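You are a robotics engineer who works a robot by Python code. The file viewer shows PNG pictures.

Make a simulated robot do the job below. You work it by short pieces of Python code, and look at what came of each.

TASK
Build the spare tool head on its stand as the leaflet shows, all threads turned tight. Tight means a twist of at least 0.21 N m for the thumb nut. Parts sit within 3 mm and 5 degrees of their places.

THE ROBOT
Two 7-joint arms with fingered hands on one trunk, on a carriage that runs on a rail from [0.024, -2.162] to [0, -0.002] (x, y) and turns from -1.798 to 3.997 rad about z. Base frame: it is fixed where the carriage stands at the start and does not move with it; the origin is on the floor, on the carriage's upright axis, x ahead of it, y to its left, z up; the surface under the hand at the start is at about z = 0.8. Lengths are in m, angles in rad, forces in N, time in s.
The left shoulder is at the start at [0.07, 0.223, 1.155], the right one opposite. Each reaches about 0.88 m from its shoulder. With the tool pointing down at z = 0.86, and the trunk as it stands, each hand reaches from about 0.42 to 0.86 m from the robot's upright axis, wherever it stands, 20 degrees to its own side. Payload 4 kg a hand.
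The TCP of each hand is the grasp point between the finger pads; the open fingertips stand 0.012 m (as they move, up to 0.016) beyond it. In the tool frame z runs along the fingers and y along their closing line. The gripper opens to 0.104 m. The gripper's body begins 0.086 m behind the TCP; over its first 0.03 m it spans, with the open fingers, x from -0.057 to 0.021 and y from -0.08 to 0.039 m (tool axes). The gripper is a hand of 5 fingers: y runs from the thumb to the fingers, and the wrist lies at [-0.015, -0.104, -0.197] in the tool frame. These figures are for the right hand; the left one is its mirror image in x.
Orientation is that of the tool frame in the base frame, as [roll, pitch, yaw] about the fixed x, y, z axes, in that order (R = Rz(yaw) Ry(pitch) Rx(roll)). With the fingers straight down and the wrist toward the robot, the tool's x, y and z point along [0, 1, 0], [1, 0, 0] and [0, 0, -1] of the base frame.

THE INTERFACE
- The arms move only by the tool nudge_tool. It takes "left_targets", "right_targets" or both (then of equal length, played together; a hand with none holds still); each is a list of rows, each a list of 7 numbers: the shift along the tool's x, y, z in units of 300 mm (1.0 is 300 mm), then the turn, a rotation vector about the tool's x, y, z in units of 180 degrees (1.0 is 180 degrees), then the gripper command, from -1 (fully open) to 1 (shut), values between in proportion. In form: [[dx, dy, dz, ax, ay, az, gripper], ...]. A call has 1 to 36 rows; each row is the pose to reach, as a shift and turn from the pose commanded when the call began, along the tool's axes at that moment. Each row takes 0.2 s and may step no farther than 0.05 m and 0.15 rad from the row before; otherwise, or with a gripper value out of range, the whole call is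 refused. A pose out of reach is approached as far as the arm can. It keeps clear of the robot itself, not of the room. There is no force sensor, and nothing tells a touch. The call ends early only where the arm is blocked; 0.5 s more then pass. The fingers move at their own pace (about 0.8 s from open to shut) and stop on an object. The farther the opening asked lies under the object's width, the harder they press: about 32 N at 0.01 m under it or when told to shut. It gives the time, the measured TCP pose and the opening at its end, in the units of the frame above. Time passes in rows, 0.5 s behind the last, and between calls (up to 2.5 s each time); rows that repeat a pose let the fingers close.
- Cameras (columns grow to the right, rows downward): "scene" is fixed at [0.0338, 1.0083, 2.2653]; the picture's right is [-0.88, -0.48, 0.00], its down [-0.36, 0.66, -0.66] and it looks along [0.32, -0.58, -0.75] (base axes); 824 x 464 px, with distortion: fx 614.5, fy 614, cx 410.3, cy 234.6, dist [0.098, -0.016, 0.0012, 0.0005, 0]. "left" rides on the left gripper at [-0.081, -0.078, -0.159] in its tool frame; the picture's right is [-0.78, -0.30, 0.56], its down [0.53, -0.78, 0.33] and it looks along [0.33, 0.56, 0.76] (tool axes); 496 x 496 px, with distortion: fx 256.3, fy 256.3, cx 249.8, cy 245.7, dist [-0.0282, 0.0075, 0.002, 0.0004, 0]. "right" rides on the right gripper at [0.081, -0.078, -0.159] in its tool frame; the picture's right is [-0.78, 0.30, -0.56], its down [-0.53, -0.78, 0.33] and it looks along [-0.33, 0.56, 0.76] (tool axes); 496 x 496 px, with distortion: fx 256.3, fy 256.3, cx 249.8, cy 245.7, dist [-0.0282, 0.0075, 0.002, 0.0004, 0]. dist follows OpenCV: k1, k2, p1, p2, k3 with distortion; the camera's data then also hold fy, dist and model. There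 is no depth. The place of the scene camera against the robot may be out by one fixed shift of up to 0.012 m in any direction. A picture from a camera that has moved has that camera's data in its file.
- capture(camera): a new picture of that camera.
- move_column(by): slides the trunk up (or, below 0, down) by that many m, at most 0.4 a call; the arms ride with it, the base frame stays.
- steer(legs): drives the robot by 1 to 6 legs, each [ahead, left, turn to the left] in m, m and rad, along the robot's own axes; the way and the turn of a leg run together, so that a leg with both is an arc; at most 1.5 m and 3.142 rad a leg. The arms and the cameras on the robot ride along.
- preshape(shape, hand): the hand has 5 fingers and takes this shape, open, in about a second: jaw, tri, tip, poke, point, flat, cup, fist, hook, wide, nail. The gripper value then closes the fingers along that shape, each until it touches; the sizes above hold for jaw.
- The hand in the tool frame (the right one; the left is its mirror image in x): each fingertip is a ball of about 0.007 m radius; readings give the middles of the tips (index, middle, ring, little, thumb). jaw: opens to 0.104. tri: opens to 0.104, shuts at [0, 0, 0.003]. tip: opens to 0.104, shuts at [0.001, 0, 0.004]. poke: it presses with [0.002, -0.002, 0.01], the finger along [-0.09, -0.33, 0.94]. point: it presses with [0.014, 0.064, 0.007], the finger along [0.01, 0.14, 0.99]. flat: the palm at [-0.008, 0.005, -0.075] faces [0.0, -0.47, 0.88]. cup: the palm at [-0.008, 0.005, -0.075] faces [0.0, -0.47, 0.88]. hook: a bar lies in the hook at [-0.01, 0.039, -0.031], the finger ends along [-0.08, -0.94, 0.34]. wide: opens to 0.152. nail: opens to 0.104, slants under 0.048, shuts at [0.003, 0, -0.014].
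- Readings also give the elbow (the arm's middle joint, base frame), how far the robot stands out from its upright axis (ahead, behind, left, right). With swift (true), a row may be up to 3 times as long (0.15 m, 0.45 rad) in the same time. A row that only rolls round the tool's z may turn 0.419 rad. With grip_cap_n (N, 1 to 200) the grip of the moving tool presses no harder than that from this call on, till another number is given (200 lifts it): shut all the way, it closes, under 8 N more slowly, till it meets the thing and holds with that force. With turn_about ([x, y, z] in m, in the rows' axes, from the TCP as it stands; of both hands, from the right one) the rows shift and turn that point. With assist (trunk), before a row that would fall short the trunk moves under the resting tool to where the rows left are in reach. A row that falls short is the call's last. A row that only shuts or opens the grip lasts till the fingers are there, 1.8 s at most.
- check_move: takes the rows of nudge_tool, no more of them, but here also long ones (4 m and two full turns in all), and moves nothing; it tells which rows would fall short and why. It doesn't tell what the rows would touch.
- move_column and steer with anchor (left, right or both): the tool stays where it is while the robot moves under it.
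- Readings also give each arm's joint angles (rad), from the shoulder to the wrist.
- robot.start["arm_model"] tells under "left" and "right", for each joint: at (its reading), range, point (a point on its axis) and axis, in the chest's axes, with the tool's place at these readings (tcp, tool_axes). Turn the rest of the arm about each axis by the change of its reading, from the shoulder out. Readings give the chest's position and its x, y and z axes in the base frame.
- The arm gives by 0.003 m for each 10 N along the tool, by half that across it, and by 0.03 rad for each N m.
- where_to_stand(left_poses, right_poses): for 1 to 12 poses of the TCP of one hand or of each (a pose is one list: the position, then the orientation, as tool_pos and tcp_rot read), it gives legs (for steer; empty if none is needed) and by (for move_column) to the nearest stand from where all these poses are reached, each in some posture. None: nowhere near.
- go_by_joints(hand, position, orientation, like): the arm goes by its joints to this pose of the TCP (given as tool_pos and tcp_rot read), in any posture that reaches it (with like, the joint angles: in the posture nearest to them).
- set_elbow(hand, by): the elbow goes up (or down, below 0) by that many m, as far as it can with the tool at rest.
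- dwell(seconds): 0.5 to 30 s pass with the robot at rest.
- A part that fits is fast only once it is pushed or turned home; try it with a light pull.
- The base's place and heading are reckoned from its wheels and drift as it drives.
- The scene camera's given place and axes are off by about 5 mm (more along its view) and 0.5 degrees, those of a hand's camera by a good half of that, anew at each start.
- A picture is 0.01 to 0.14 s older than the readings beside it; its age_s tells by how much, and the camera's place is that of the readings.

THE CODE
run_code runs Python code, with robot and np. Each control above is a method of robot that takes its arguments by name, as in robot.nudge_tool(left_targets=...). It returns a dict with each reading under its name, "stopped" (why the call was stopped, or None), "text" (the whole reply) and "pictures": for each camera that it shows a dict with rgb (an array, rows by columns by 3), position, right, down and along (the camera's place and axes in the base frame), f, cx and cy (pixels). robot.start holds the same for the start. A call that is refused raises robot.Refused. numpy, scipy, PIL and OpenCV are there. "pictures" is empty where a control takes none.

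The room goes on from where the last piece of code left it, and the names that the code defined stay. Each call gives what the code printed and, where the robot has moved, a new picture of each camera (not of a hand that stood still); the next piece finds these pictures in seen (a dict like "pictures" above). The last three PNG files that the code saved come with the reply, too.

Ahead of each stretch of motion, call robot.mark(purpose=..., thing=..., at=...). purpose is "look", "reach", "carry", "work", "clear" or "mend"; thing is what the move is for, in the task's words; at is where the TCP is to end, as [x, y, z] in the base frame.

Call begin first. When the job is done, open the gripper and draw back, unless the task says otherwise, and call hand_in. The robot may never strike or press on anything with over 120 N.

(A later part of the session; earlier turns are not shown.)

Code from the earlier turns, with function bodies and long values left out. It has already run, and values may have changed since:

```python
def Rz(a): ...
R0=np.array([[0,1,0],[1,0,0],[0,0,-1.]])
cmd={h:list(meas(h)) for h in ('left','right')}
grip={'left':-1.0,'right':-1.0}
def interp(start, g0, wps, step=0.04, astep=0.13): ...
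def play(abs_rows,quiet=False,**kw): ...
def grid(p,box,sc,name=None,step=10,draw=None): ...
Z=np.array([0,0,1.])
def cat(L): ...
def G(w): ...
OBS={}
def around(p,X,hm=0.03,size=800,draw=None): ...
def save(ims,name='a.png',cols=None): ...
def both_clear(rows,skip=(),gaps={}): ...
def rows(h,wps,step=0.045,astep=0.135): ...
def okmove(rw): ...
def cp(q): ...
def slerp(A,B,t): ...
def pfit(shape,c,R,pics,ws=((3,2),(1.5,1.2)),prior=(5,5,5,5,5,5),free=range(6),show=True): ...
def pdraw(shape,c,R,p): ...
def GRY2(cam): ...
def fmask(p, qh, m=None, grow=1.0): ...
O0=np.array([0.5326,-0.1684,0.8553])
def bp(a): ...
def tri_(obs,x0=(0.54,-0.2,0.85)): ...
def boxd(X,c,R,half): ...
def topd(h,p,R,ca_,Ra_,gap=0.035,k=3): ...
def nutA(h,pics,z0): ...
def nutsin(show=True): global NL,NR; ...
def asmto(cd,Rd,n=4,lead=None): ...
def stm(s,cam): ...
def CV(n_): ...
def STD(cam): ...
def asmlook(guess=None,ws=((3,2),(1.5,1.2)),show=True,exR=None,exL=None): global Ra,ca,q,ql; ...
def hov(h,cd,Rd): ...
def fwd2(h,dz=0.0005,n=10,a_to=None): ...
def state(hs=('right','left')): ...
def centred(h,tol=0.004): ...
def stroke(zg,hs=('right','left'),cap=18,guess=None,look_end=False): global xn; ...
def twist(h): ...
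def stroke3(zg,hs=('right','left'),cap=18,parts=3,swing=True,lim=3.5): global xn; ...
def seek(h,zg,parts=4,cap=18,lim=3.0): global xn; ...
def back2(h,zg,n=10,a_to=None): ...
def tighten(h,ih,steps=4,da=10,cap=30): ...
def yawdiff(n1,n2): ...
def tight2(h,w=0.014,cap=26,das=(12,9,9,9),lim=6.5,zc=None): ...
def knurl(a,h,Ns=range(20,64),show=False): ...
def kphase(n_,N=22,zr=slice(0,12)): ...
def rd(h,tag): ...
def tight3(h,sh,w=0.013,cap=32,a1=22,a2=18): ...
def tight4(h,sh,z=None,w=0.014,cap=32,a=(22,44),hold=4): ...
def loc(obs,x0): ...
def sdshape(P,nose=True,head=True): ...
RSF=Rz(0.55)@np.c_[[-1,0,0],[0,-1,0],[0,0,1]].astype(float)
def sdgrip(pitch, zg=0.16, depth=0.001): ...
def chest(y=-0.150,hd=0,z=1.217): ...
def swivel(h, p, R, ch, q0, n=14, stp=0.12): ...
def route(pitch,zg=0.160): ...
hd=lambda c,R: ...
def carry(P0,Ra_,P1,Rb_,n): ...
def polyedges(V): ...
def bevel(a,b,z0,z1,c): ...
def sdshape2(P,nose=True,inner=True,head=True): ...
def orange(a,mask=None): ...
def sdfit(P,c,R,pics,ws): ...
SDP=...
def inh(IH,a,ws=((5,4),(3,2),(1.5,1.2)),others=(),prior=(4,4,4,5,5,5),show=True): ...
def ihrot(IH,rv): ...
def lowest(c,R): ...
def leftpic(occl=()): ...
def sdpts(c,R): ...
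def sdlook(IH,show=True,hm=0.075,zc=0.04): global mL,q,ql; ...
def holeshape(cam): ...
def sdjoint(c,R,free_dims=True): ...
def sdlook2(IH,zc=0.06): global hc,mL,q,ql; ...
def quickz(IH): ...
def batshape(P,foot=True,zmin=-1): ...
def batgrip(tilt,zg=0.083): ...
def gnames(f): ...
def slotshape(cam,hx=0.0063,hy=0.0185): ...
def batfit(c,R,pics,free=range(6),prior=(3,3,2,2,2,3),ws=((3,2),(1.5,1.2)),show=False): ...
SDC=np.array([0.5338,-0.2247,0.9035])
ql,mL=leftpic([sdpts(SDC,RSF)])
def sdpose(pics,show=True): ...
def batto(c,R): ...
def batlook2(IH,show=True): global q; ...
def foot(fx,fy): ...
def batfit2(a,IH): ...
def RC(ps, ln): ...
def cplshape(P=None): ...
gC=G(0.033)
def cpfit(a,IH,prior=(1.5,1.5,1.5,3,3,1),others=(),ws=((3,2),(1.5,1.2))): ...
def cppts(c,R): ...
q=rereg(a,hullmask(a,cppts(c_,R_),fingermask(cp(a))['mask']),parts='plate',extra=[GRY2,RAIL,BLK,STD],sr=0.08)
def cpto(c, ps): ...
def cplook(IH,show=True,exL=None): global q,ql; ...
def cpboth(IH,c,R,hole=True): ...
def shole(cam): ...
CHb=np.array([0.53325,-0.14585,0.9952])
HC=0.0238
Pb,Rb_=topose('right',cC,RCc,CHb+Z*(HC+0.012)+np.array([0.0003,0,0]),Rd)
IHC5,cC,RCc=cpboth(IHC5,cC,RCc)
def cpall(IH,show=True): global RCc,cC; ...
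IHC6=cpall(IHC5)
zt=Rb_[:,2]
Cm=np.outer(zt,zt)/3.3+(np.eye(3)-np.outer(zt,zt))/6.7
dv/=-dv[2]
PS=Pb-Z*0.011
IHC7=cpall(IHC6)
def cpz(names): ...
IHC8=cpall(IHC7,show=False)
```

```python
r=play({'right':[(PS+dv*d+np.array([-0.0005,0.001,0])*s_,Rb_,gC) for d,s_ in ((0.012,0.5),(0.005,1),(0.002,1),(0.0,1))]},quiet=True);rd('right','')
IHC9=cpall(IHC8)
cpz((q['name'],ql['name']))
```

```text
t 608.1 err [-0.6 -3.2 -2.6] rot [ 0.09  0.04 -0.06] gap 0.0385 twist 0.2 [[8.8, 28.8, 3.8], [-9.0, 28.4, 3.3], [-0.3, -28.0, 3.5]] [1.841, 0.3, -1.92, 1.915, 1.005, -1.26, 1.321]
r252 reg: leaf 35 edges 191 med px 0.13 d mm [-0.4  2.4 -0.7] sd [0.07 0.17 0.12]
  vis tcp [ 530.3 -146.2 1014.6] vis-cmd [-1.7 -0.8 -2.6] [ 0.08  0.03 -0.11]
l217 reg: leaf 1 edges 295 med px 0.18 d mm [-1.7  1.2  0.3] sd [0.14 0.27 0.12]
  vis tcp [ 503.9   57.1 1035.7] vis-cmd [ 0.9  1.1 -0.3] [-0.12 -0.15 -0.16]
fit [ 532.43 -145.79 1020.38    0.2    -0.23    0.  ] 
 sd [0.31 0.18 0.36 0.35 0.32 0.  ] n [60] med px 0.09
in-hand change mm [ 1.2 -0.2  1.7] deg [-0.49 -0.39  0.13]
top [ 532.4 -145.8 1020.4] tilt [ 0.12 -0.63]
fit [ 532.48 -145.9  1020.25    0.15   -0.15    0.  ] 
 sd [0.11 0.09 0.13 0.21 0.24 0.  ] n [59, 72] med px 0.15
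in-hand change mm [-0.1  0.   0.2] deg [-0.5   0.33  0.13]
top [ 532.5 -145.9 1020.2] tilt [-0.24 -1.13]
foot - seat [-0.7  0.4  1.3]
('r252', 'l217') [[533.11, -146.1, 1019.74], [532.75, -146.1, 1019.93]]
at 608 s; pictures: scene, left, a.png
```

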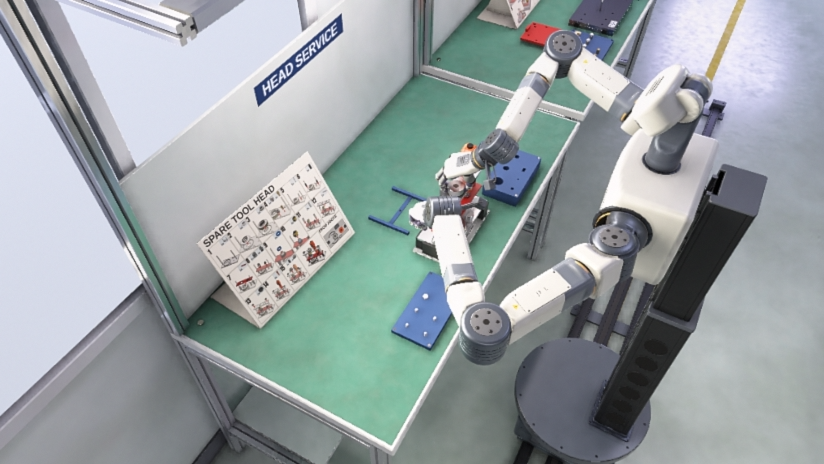

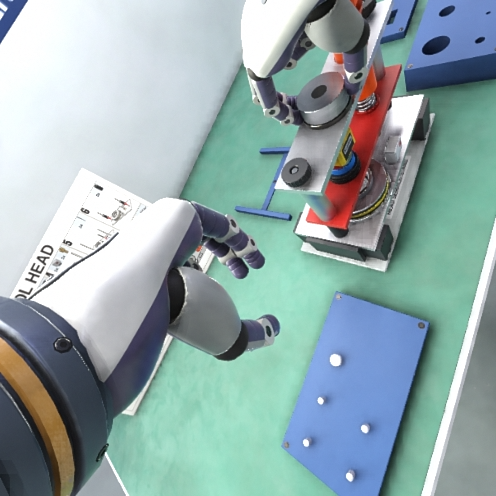

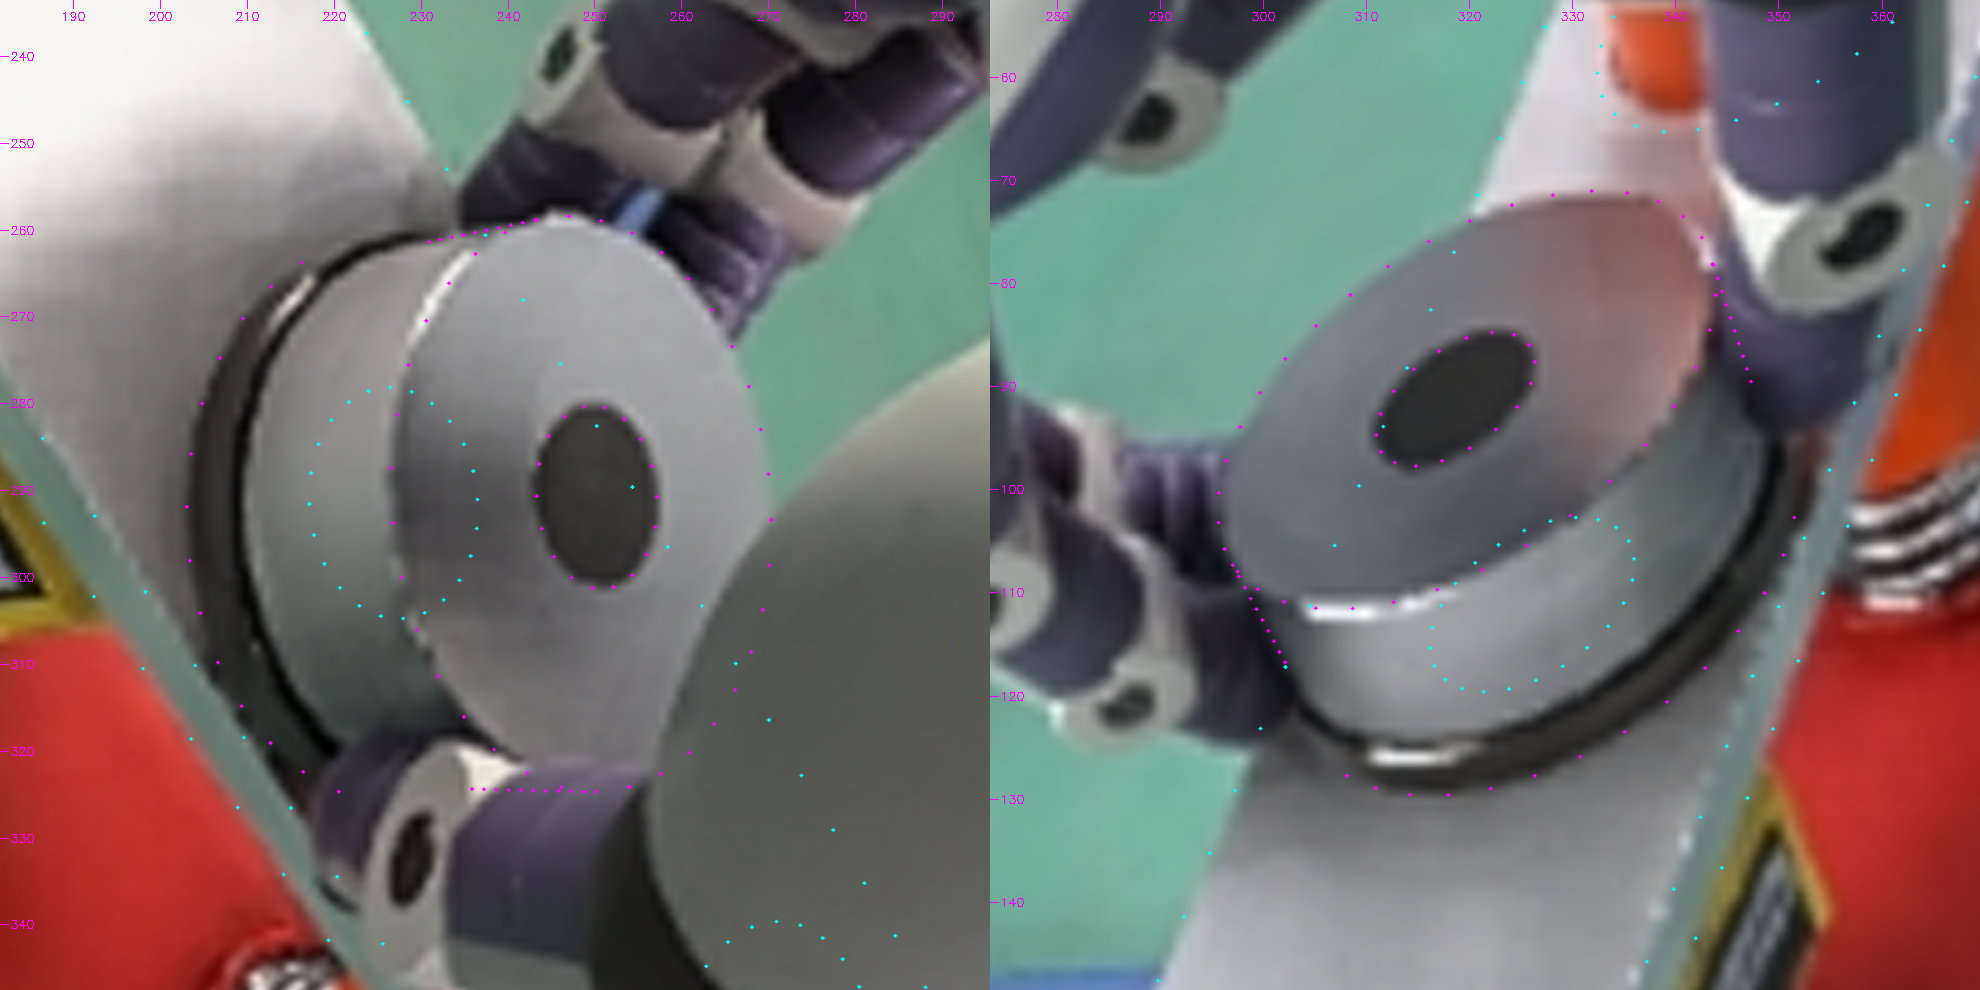

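```python
PU=PS+np.array([-0.0005,0.0,0.0012])
r=play({'right':[(PU,Rb_,gC)]},quiet=True);rd('right','')
IHC10=cpall(IHC9,show=False)
cpz((q['name'],ql['name']))
asmlook((O0,np.eye(3)),show=False)
```

```text
t 608.8 err [ 0.1 -2.  -2.8] rot [ 0.09  0.04 -0.06] gap 0.038 twist 0.0 [[7.6, 29.2, 4.5], [-8.1, 28.3, 3.9], [-0.3, -28.0, 3.5]] [1.843, 0.302, -1.92, 1.918, 1.005, -1.26, 1.321]
r253 reg: leaf 36 edges 189 med px 0.13 d mm [-0.3  2.3 -0.7] sd [0.07 0.19 0.13]
  vis tcp [ 530.2 -146.4 1015.1] vis-cmd [-1.8  0.1 -3.2] [ 0.08  0.01 -0.09]
l218 reg: leaf 1 edges 286 med px 0.17 d mm [-1.6  1.2  0.1] sd [0.14 0.25 0.12]
  vis tcp [ 504.1   57.5 1035.2] vis-cmd [ 1.1  1.5 -0.8] [-0.14 -0.13 -0.15]
fit [ 532.36 -145.79 1020.41    0.04   -0.02    0.  ] 
 sd [0.3  0.17 0.34 0.35 0.31 0.  ] n [65] med px 0.15
in-hand change mm [0.3 0.1 0.3] deg [ 1.1  -0.59 -0.28]
top [ 532.4 -145.8 1020.4] tilt [ 0.57 -0.15]
fit [ 532.73 -146.07 1019.93    0.04   -0.04    0.  ] 
 sd [0.11 0.09 0.12 0.22 0.23 0.  ] n [64, 72] med px 0.16
in-hand change mm [-0.3  0.2  0.6] deg [-0.63  0.43  0.16]
top [ 532.7 -146.1 1019.9] tilt [ 0.13 -0.79]
foot - seat [-0.6  0.1  0.9]
('r253', 'l218') [[533.01, -146.1, 1019.71], [532.82, -146.1, 1019.79]]
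r254 reg: leaf 36 edges 101 med px 0.08 d mm [ 0.3  1.6 -0.6] sd [0.2  0.33 0.24]
  vis tcp [ 530.8 -146.8 1015. ] vis-cmd [-1.2 -0.3 -3.3] [ 0.13  0.05 -0.03]
l219 reg: leaf 1 edges 305 med px 0.15 d mm [-1.4  0.2  0.5] sd [0.22 0.2  0.15]
  vis tcp [ 504.3   56.8 1035.5] vis-cmd [ 1.3  0.8 -0.5] [-0.05 -0.13 -0.1 ]
fit [ 531.95 -169.12  855.13    0.04    0.07    0.02] 
 sd [0.06 0.06 0.08 0.02 0.03 0.02] n [322, 337] med px 0.27
rotvec [0.13 0.46 0.15]
FL [-1.  -0.8  0.5] FR [-0.4 -0.8 -0.1] BL [-1.  -0.5 -0.5] BR [-0.4 -0.5 -1. ]
at 609 s; pictures: scene
```

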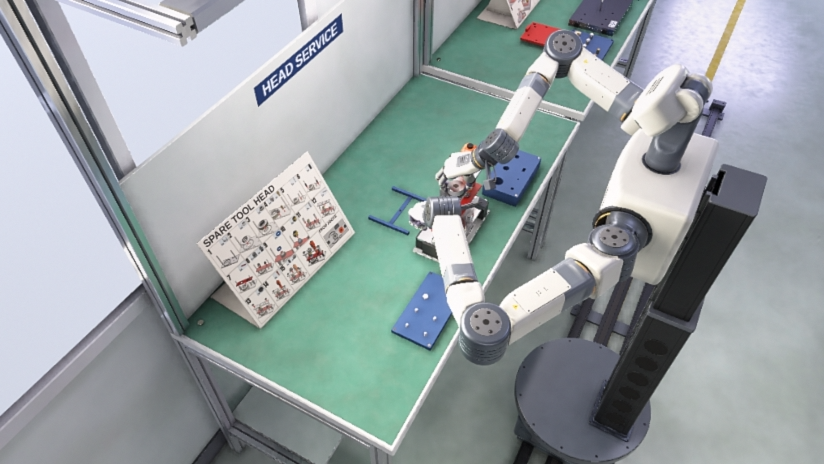

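```python
OBS['coupling']=('c',np.array([0.5331,-0.146]),0.026,0.995,1.02)
PZ=PS+np.array([-0.0003,0.0003,-0.004]);gO=G(0.064)
Rr=RC(22,8)
rw=[(PZ,Rb_,gC),(PZ,Rb_,gO)]
rw2=interp((PZ,Rb_),gO,[(PZ+np.array([0,0.002,0.028]),Rb_,gO,0.015),(np.array([0.528,-0.128,1.10]),Rb_,gO),(np.array([0.525,-0.135,1.165]),Rb_,G(0.07))],0.045,0.135)
both_clear({'right':rw+rw2},skip=('coupling','grey'));okmove({'right':rw+rw2})
robot.mark(purpose='clear',thing='coupling',at=[0.525,-0.135,1.165])
r=play({'right':rw},quiet=True);rd('right','open')
```

```text
rows {'right': 8} [(16.7, 'right', 'cube', 'index', 0), (18.6, 'right', 'sdhead', 'little', 0), (40.4, 'right', 'sdbarrel', 'little', 0), (44.1, 'right', 'nutL', 'index', 0), (51.0, 'right', 'other camera', 'camera', 5), (88.8, 'right', 'postL', 'index', 5)] {'right': np.float64(0.0002)} {'right': [2.1, 0.3, -1.7, 1.8, 1.3, -1.4, 1.1]}
every row is in reach
open t 610.3 err [-1.6 -0.7  0.3] rot [-0.02 -0.   -0.06] gap 0.0652 twist -0.7 [[8.7, 39.3, 4.2], [-9.7, 38.5, 4.2], [0.2, -40.0, 3.1]] [1.836, 0.298, -1.922, 1.913, 1.002, -1.26, 1.321]
at 610 s; pictures: scene, right
```

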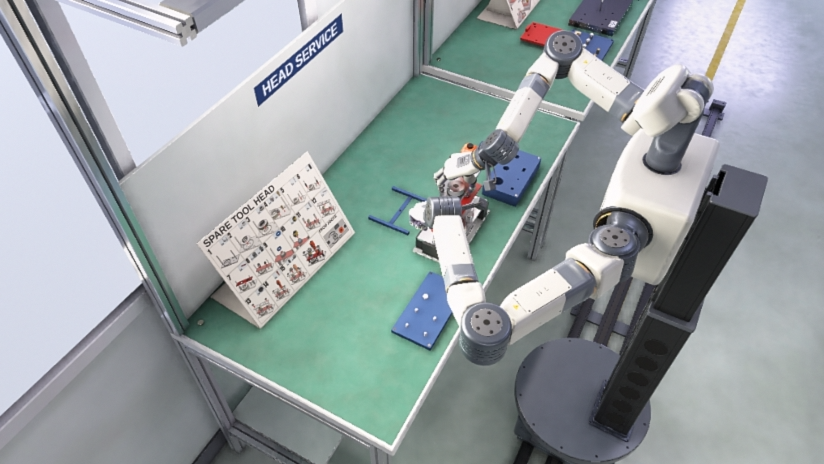

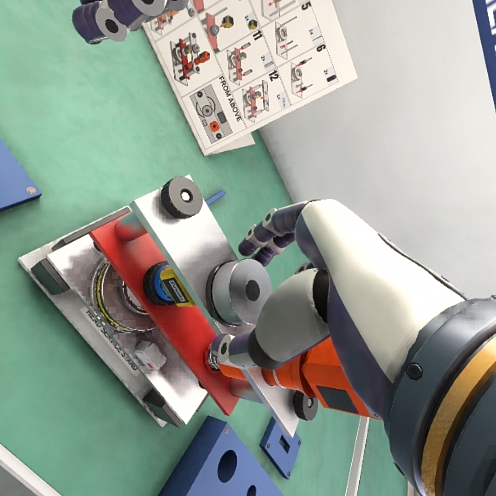

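```python
asmlook((O0,np.eye(3)),show=False)
qA,qlA=q,ql
save([grid(q,(10,170,330,440),6)],'a.png')
save([grid(ql,(270,0,450,280),6)],'b.png')
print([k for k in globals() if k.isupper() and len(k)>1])
```

```text
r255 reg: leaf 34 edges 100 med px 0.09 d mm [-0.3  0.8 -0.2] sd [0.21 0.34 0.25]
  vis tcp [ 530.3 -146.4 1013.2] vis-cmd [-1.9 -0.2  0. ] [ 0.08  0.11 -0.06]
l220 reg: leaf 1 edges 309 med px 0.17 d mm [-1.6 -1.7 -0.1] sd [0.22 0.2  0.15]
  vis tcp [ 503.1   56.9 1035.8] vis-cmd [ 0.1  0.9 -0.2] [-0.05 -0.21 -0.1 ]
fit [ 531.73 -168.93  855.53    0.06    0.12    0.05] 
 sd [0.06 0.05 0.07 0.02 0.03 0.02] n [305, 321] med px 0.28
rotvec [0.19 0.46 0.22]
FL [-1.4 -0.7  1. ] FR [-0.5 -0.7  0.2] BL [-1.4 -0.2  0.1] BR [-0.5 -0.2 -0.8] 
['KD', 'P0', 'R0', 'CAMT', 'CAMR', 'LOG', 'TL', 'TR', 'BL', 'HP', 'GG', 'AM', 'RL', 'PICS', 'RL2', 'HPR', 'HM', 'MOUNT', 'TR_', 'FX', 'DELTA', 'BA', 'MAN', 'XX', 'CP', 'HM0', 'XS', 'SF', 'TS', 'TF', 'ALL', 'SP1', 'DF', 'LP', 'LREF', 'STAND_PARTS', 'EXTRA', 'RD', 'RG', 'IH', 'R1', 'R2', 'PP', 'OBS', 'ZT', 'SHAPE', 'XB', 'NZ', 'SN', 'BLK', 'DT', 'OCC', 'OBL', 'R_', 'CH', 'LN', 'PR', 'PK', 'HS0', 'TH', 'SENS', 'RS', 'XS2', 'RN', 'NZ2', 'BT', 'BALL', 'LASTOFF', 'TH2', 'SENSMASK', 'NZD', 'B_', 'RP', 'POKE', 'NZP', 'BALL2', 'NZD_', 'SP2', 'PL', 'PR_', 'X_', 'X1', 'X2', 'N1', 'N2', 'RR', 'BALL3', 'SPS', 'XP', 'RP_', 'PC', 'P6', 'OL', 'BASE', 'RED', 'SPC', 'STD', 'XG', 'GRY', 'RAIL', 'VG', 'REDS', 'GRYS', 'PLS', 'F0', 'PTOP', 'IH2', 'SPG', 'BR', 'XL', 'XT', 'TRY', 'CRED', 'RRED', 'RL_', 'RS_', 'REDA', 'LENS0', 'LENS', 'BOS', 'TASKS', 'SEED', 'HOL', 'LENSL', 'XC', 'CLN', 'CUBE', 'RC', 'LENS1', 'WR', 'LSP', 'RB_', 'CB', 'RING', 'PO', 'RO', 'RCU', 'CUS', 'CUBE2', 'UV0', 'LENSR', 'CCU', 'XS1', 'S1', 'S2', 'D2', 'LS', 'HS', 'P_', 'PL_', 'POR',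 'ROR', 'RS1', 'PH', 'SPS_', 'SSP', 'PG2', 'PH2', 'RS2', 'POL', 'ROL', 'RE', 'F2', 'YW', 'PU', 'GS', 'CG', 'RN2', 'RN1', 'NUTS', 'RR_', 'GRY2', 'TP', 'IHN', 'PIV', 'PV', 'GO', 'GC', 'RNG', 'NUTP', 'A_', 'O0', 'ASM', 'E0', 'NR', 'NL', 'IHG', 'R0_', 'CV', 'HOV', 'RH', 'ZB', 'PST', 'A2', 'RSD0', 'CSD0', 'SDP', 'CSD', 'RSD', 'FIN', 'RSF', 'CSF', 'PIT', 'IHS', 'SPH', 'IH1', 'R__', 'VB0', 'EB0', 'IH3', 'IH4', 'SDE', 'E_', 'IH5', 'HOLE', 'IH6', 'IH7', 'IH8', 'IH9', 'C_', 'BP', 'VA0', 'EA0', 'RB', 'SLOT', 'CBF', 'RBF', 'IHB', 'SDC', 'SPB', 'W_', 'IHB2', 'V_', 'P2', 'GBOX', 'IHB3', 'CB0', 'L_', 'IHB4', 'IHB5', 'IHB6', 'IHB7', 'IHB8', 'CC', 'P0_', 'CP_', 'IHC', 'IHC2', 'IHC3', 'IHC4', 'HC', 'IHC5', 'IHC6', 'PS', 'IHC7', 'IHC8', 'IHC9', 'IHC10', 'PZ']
at 610 s; pictures: a.png, b.png
```

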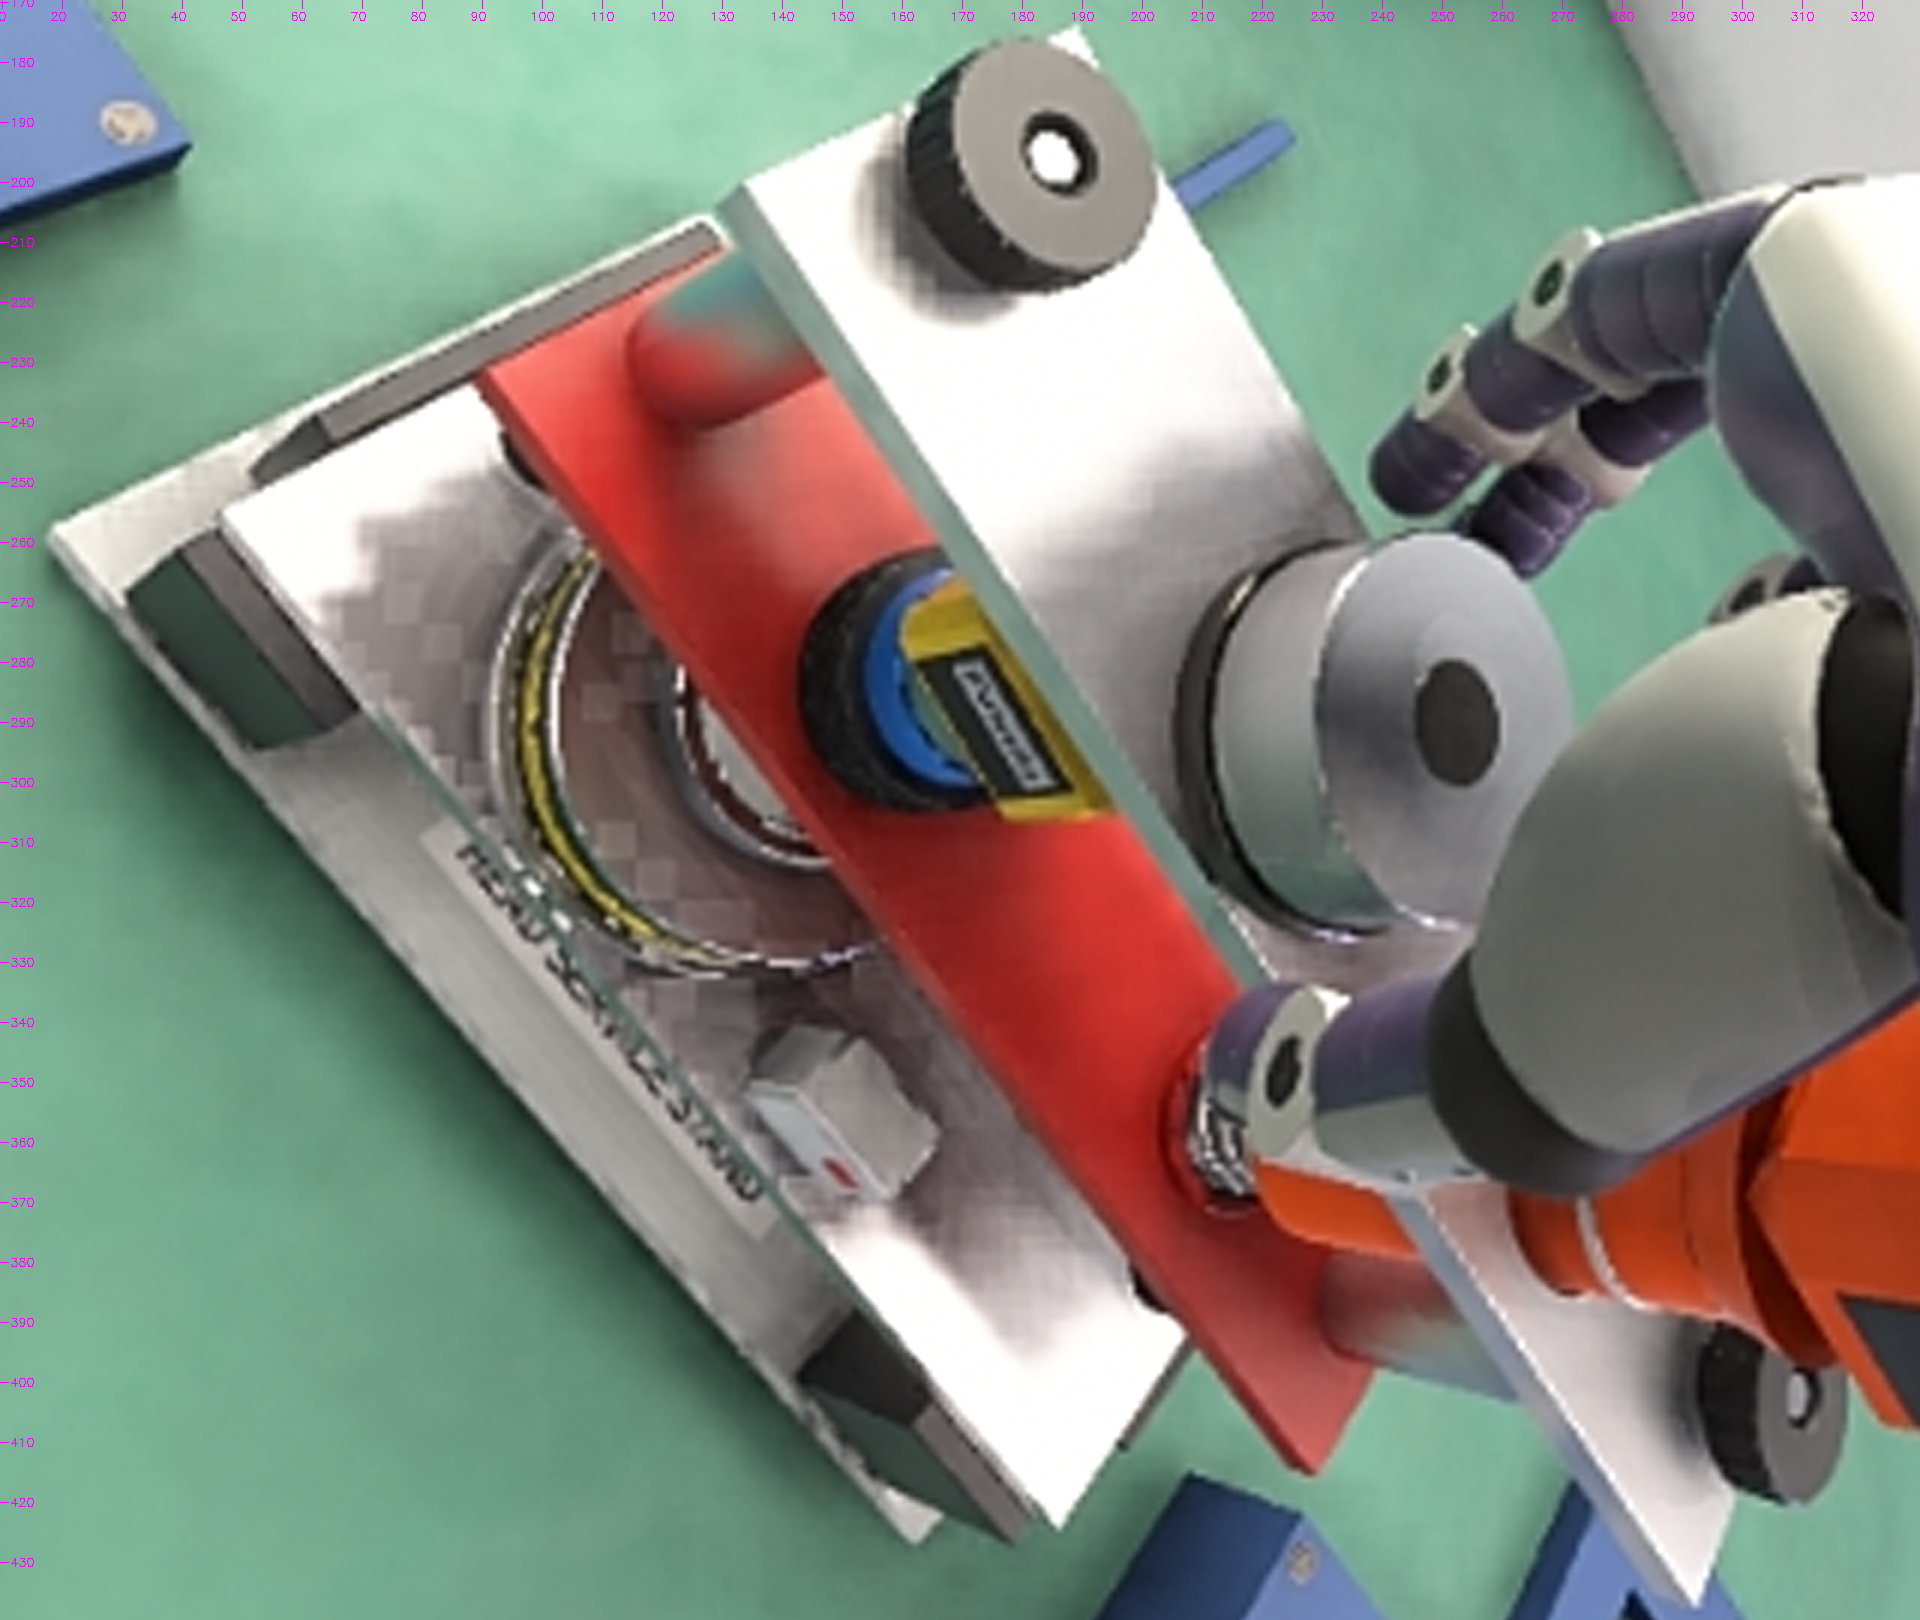

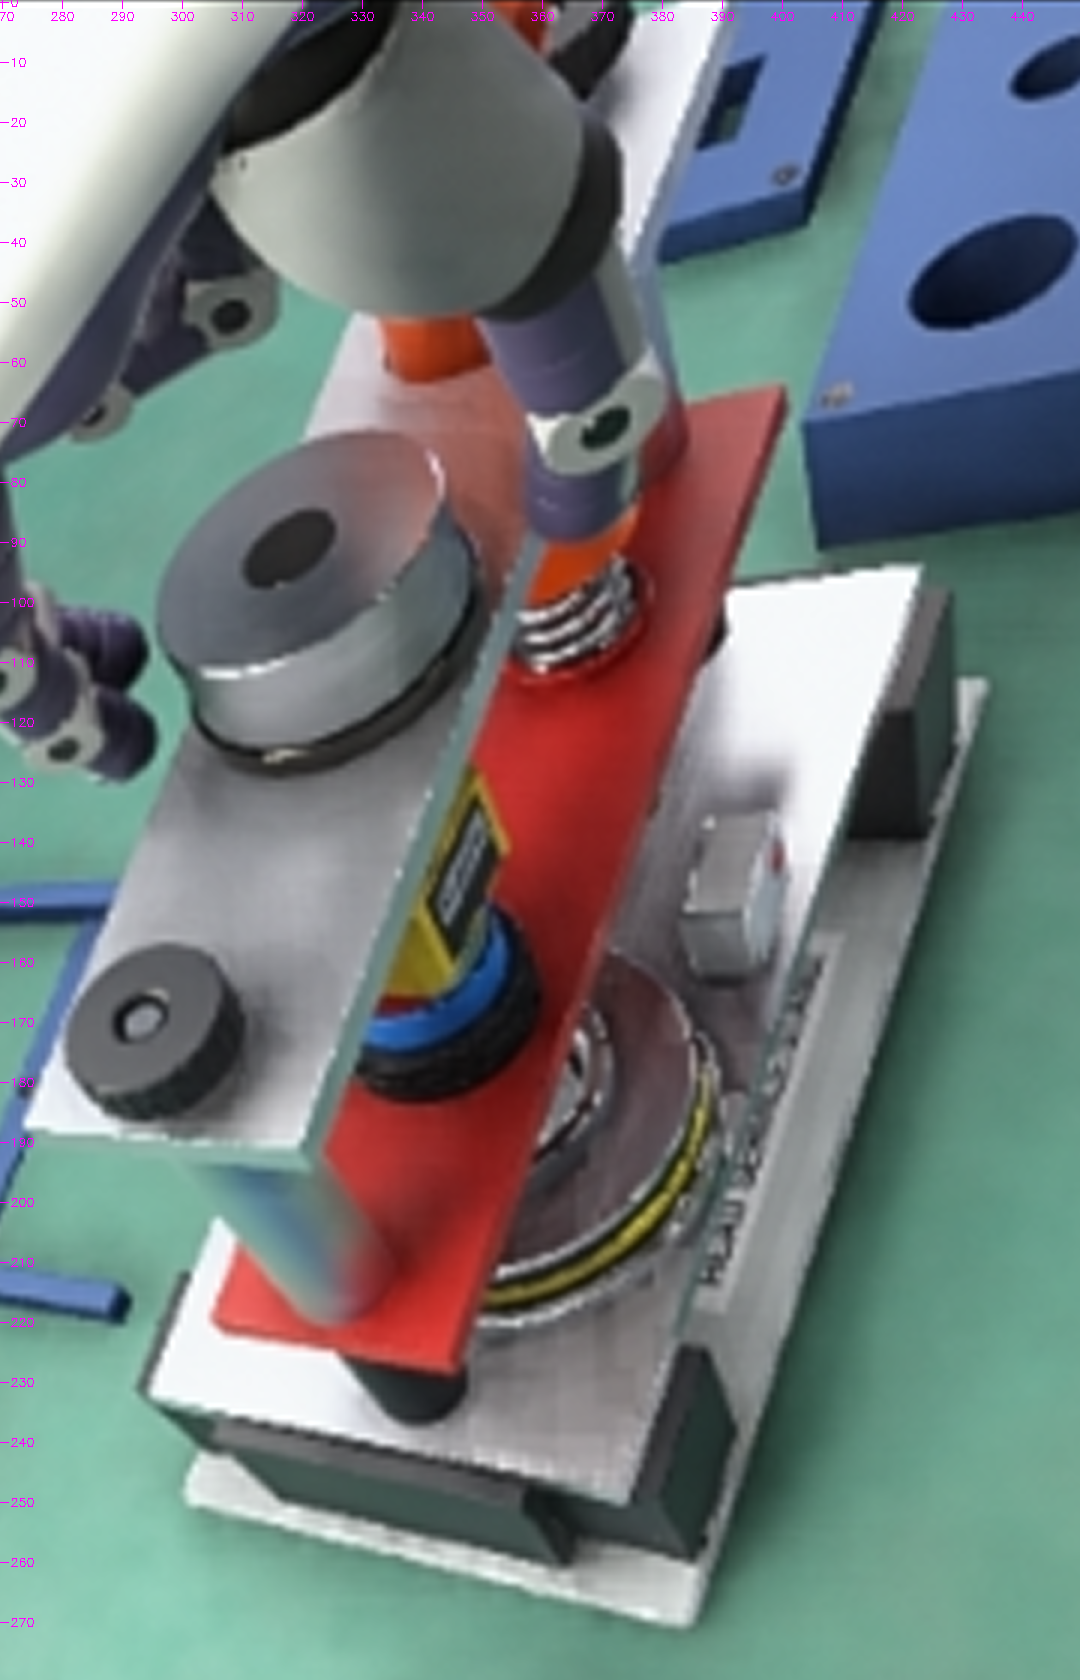

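```python
r=play({'right':rw2},quiet=True);rd('right','')
asmlook((O0,np.eye(3)),show=False)
qB,qlB=q,ql
save([around(q,np.array([0.54,-0.17,0.98]),0.15,1600)],'a.png')
```

```text
t 612.1 err [ 0.8 -1.7  0.7] rot [-0.02 -0.   -0.06] gap 0.0701 twist -0.2 [[9.6, 42.0, 4.6], [-10.1, 42.2, 4.2], [0.0, -42.4, 3.1]] [2.08, 0.305, -1.723, 1.829, 1.353, -1.381, 1.107]
r256 reg: leaf 65 edges 212 med px 0.09 d mm [-1.5  0.6  0.5] sd [0.27 0.27 0.23]
  vis tcp [ 523.3 -135.3 1166.6] vis-cmd [-1.7 -0.3  1.6] [ 0.07  0.05 -0.09]
l221 reg: leaf 1 edges 312 med px 0.17 d mm [-1.8 -1.5 -0.2] sd [0.21 0.2  0.15]
  vis tcp [ 503.2   57.1 1035.7] vis-cmd [ 0.2  1.1 -0.3] [-0.08 -0.22 -0.1 ]
fit [ 531.67 -169.22  855.48    0.15    0.05    0.06] 
 sd [0.07 0.06 0.09 0.03 0.03 0.02] n [370, 395] med px 0.23
rotvec [0.39 0.41 0.3 ]
FL [-1.6 -1.   1.4] FR [-0.3 -1.  -0.3] BL [-1.6 -0.4  0.5] BR [-0.4 -0.4 -1.2]
at 612 s; pictures: scene, right, a.png
```

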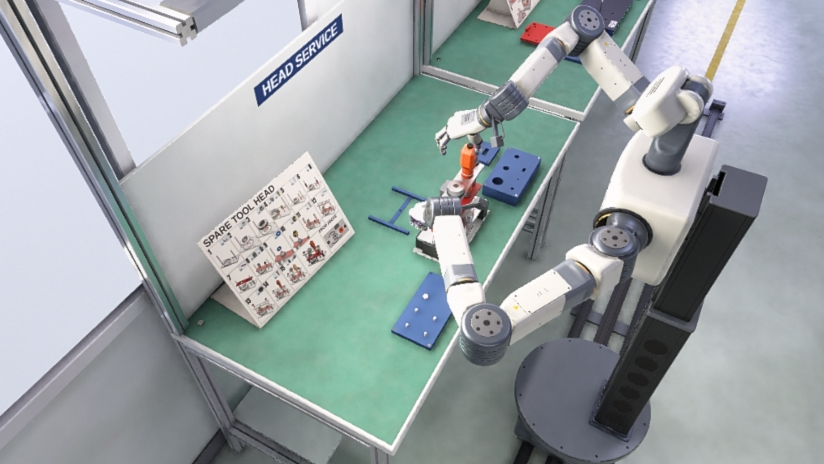

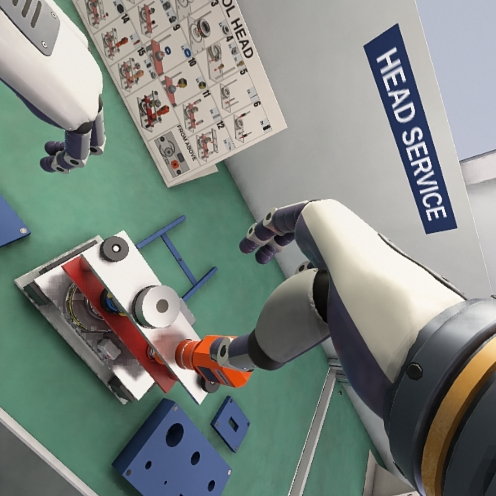

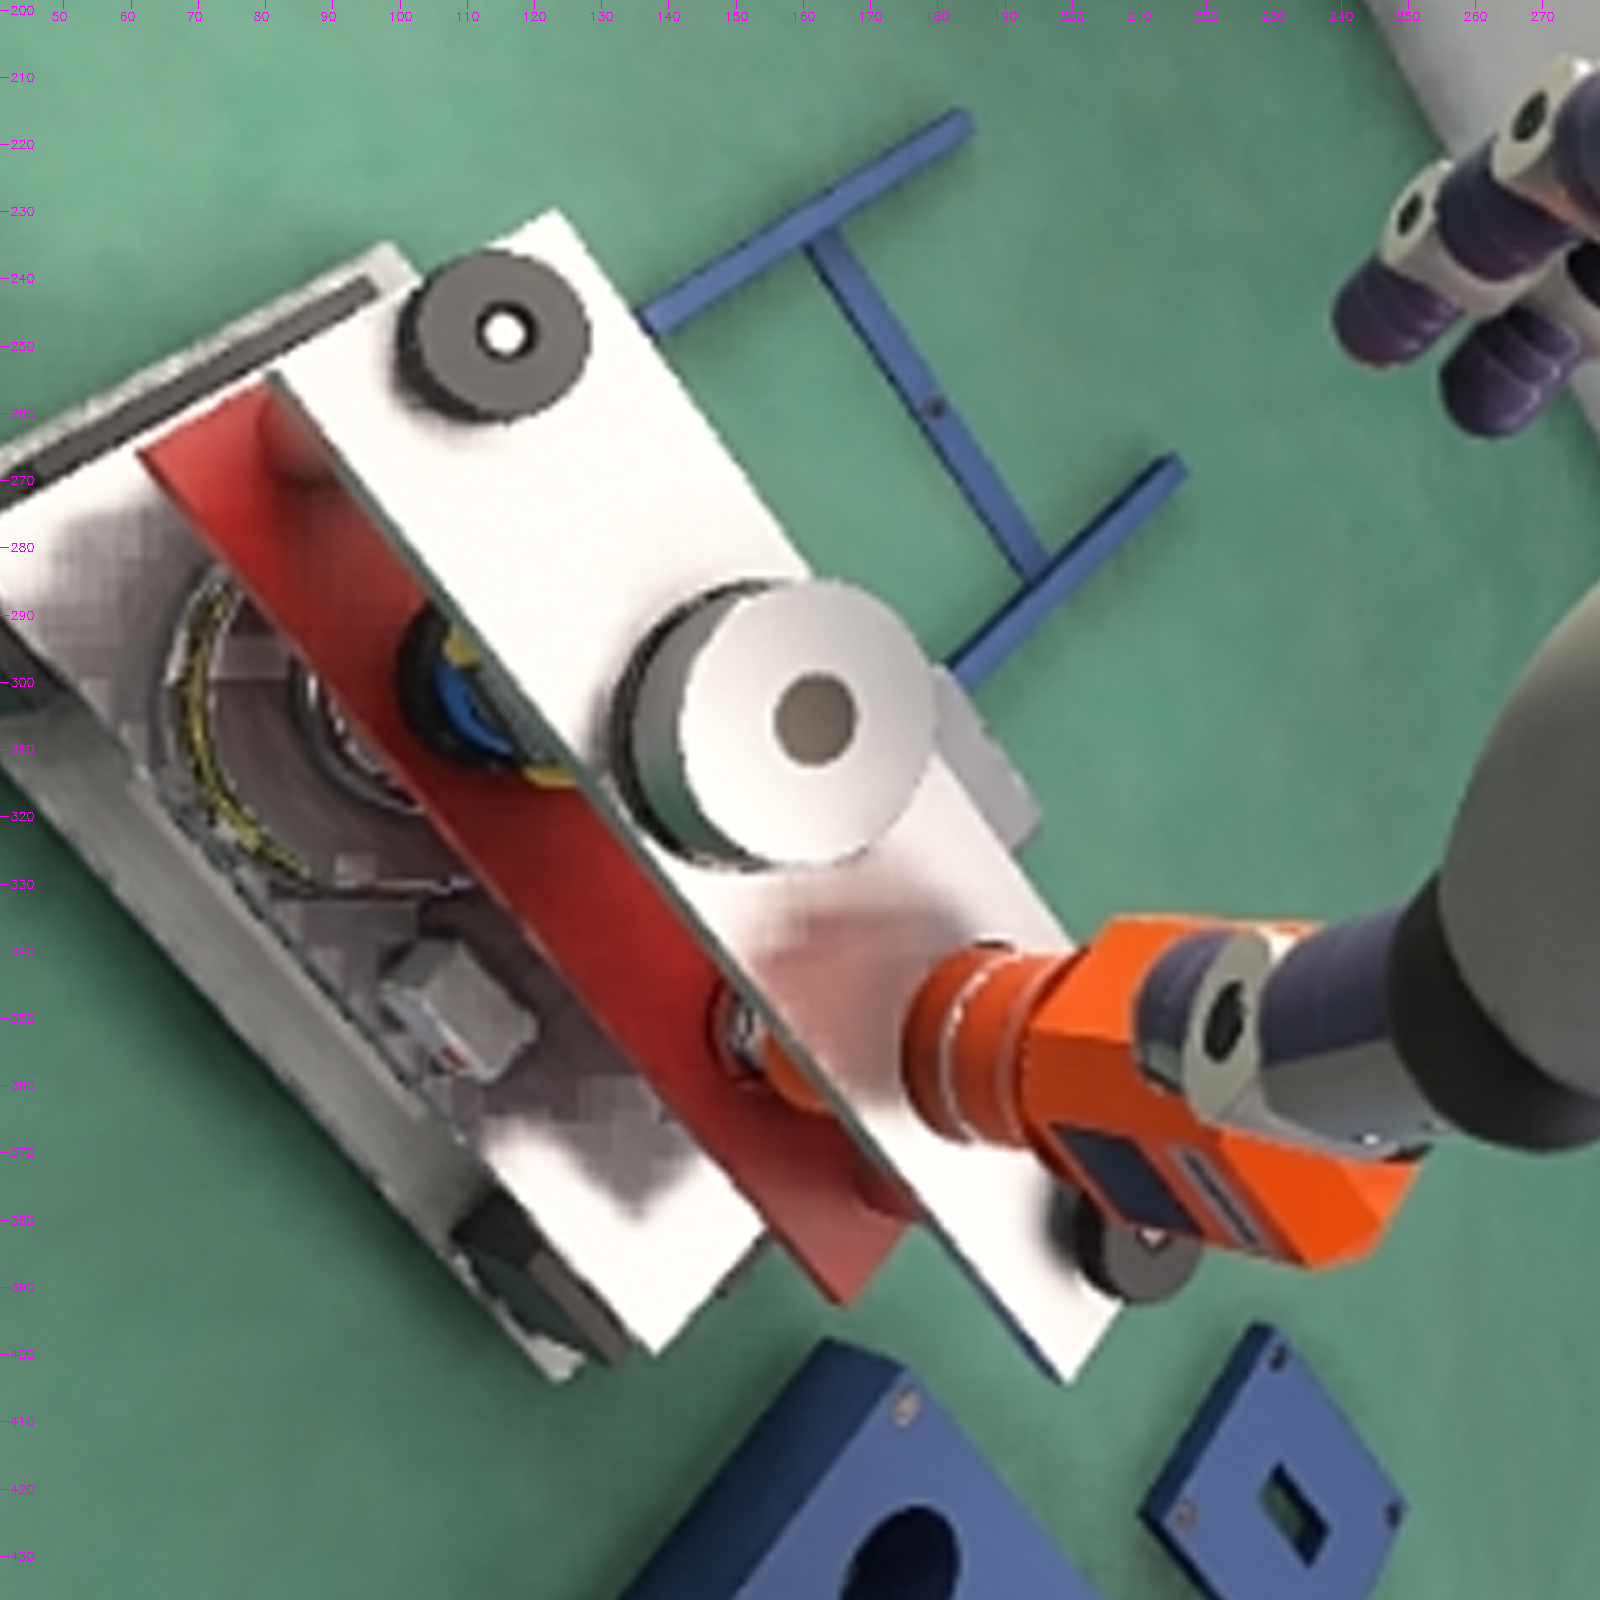

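```python
Rf=Rz(90)@R0
rwR=rows('right',[(np.array([0.585,-0.25,1.17]),slerp(Rb_,Rf,0.4),G(0.08)),(np.array([0.625,-0.37,1.11]),slerp(Rb_,Rf,0.8),-1),(np.array([0.635,-0.43,1.02]),Rf,-1)])
n_=len(rwR)
PLf=np.array([0.50,0.115,1.06])
rwL=interp(cmd['left'],grip['left'],[(PLf,Rz(-50)@R0,-1)],0.008,0.135)
both_clear({'right':rwR,'left':rwL})
ok_=okmove({'right':rwR,'left':rwL})
```

```text
rows {'right': 11, 'left': 8} [(43.2, 'right', 'sdhead', 'thumb', 1), (77.0, 'left', 'nutL', 'index', 0), (80.8, 'left', 'grey', 'index', 0), (87.4, 'left', 'postL', 'index', 0), (88.1, 'left', 'silL', 'index', 0), (94.2, 'right', 'grey', 'index', 10), (102.7, 'right', 'nutR', 'index', 9)] {'right': 0, 'left': 0} {'right': [1.5, 0.8, -1.5, 1.0, 2.1, -1.4, -1.4], 'left': [1.5, 1.3, -1.4, 2.0, 1.7, -1.0, -0.2]}
every row is in reach
at 612 s; pictures: scene
```

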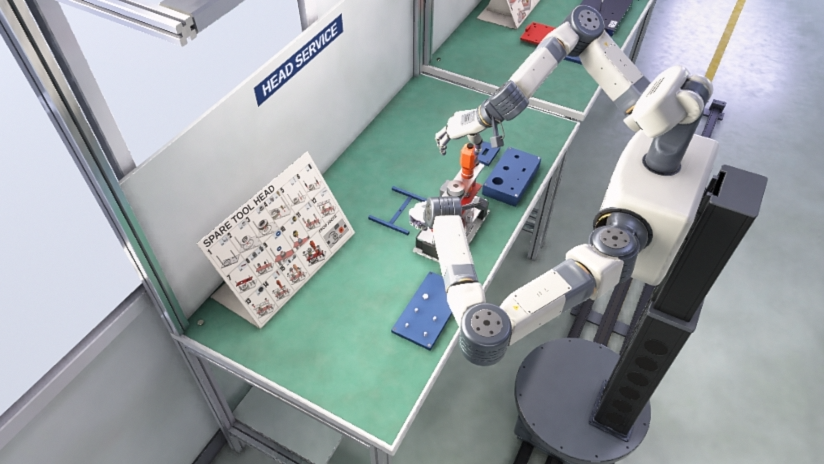

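```python
robot.mark(purpose='clear',thing='tool head',at=[0.635,-0.43,1.02])
r=play({'right':rwR,'left':rwL},quiet=True);rd('right','');rd('left','')
asmlook((O0,np.eye(3)),show=False)
qC,qlC=q,ql
save([around(q,np.array([0.55,-0.2,0.97]),0.15,1400)],'a.png')
save([around(ql,np.array([0.54,-0.15,0.97]),0.15,1400)],'b.png')
print(SDP,SDC,RSF)
```

```text
t 614.8 err [-0.8 -1.9  1.4] rot [ 0.26 -0.   -0.05] gap 0.1018 twist -0.2 [[9.0, 58.7, 3.2], [-9.0, 59.6, 4.3], [0.2, -59.8, 2.3]] [1.524, 0.761, -1.508, 1.005, 2.159, -1.428, -1.365]
 t 614.8 err [ 1.7 -1.6 -2.3] rot [-0.25  0.24 -0.2 ] gap 0.0978 twist -0.6 [[-9.1, 57.5, 2.6], [7.6, 58.5, 3.8], [-0.2, -59.2, 2.2]] [1.475, 1.265, -1.367, 1.967, 1.717, -1.051, -0.209]
r257 reg: leaf 53 edges 272 med px 0.14 d mm [ 1.4 -0.   0.4] sd [0.26 0.17 0.3 ]
  vis tcp [ 634.5 -431.3 1021.2] vis-cmd [-0.5 -1.3  1.2] [-0.08 -0.02 -0.25]
l222 reg: leaf 0 edges 336 med px 0.17 d mm [-0.8 -2.   1.7] sd [0.25 0.23 0.21]
  vis tcp [ 500.4  114.7 1060.9] vis-cmd [ 0.4 -0.3  0.9] [ 0.1   0.15 -0.17]
fit [ 532.65 -169.82  855.76    0.01   -0.01   -0.  ] 
 sd [0.07 0.08 0.05 0.02 0.03 0.02] n [259, 398] med px 0.22
rotvec [-0.06  0.11  0.05]
FL [-0.1 -1.5  0.4] FR [ 0.1 -1.5  0.7] BL [-0.1 -1.4  0.2] BR [ 0.1 -1.4  0.4] 
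{'rn': 7.3, 'ln': np.float64(39.38), 'rb': np.float64(16.97), 'zr': 108, 'hy': np.float64(22.83), 'hx': np.float64(22.74), 'ch': np.float64(10.92), 'z0': 143, 'z1': 192, 'ru': np.float64(8.17), 'L': np.float64(206.82), 'dz0': np.float64(148.31), 'dz1': np.float64(169.39), 'dw': np.float64(11.44), 'lz0': np.float64(176.85), 'lz1': np.float64(185.82), 'lw': np.float64(11.83), 'zb': 131, 'zt': np.float64(201.33)} [ 0.5338 -0.2247  0.9035] [[-1.      0.0096  0.    ]
 [-0.0096 -1.      0.    ]
 [ 0.      0.      1.    ]]
at 618 s; pictures: scene, right, left, a.png, b.png
```

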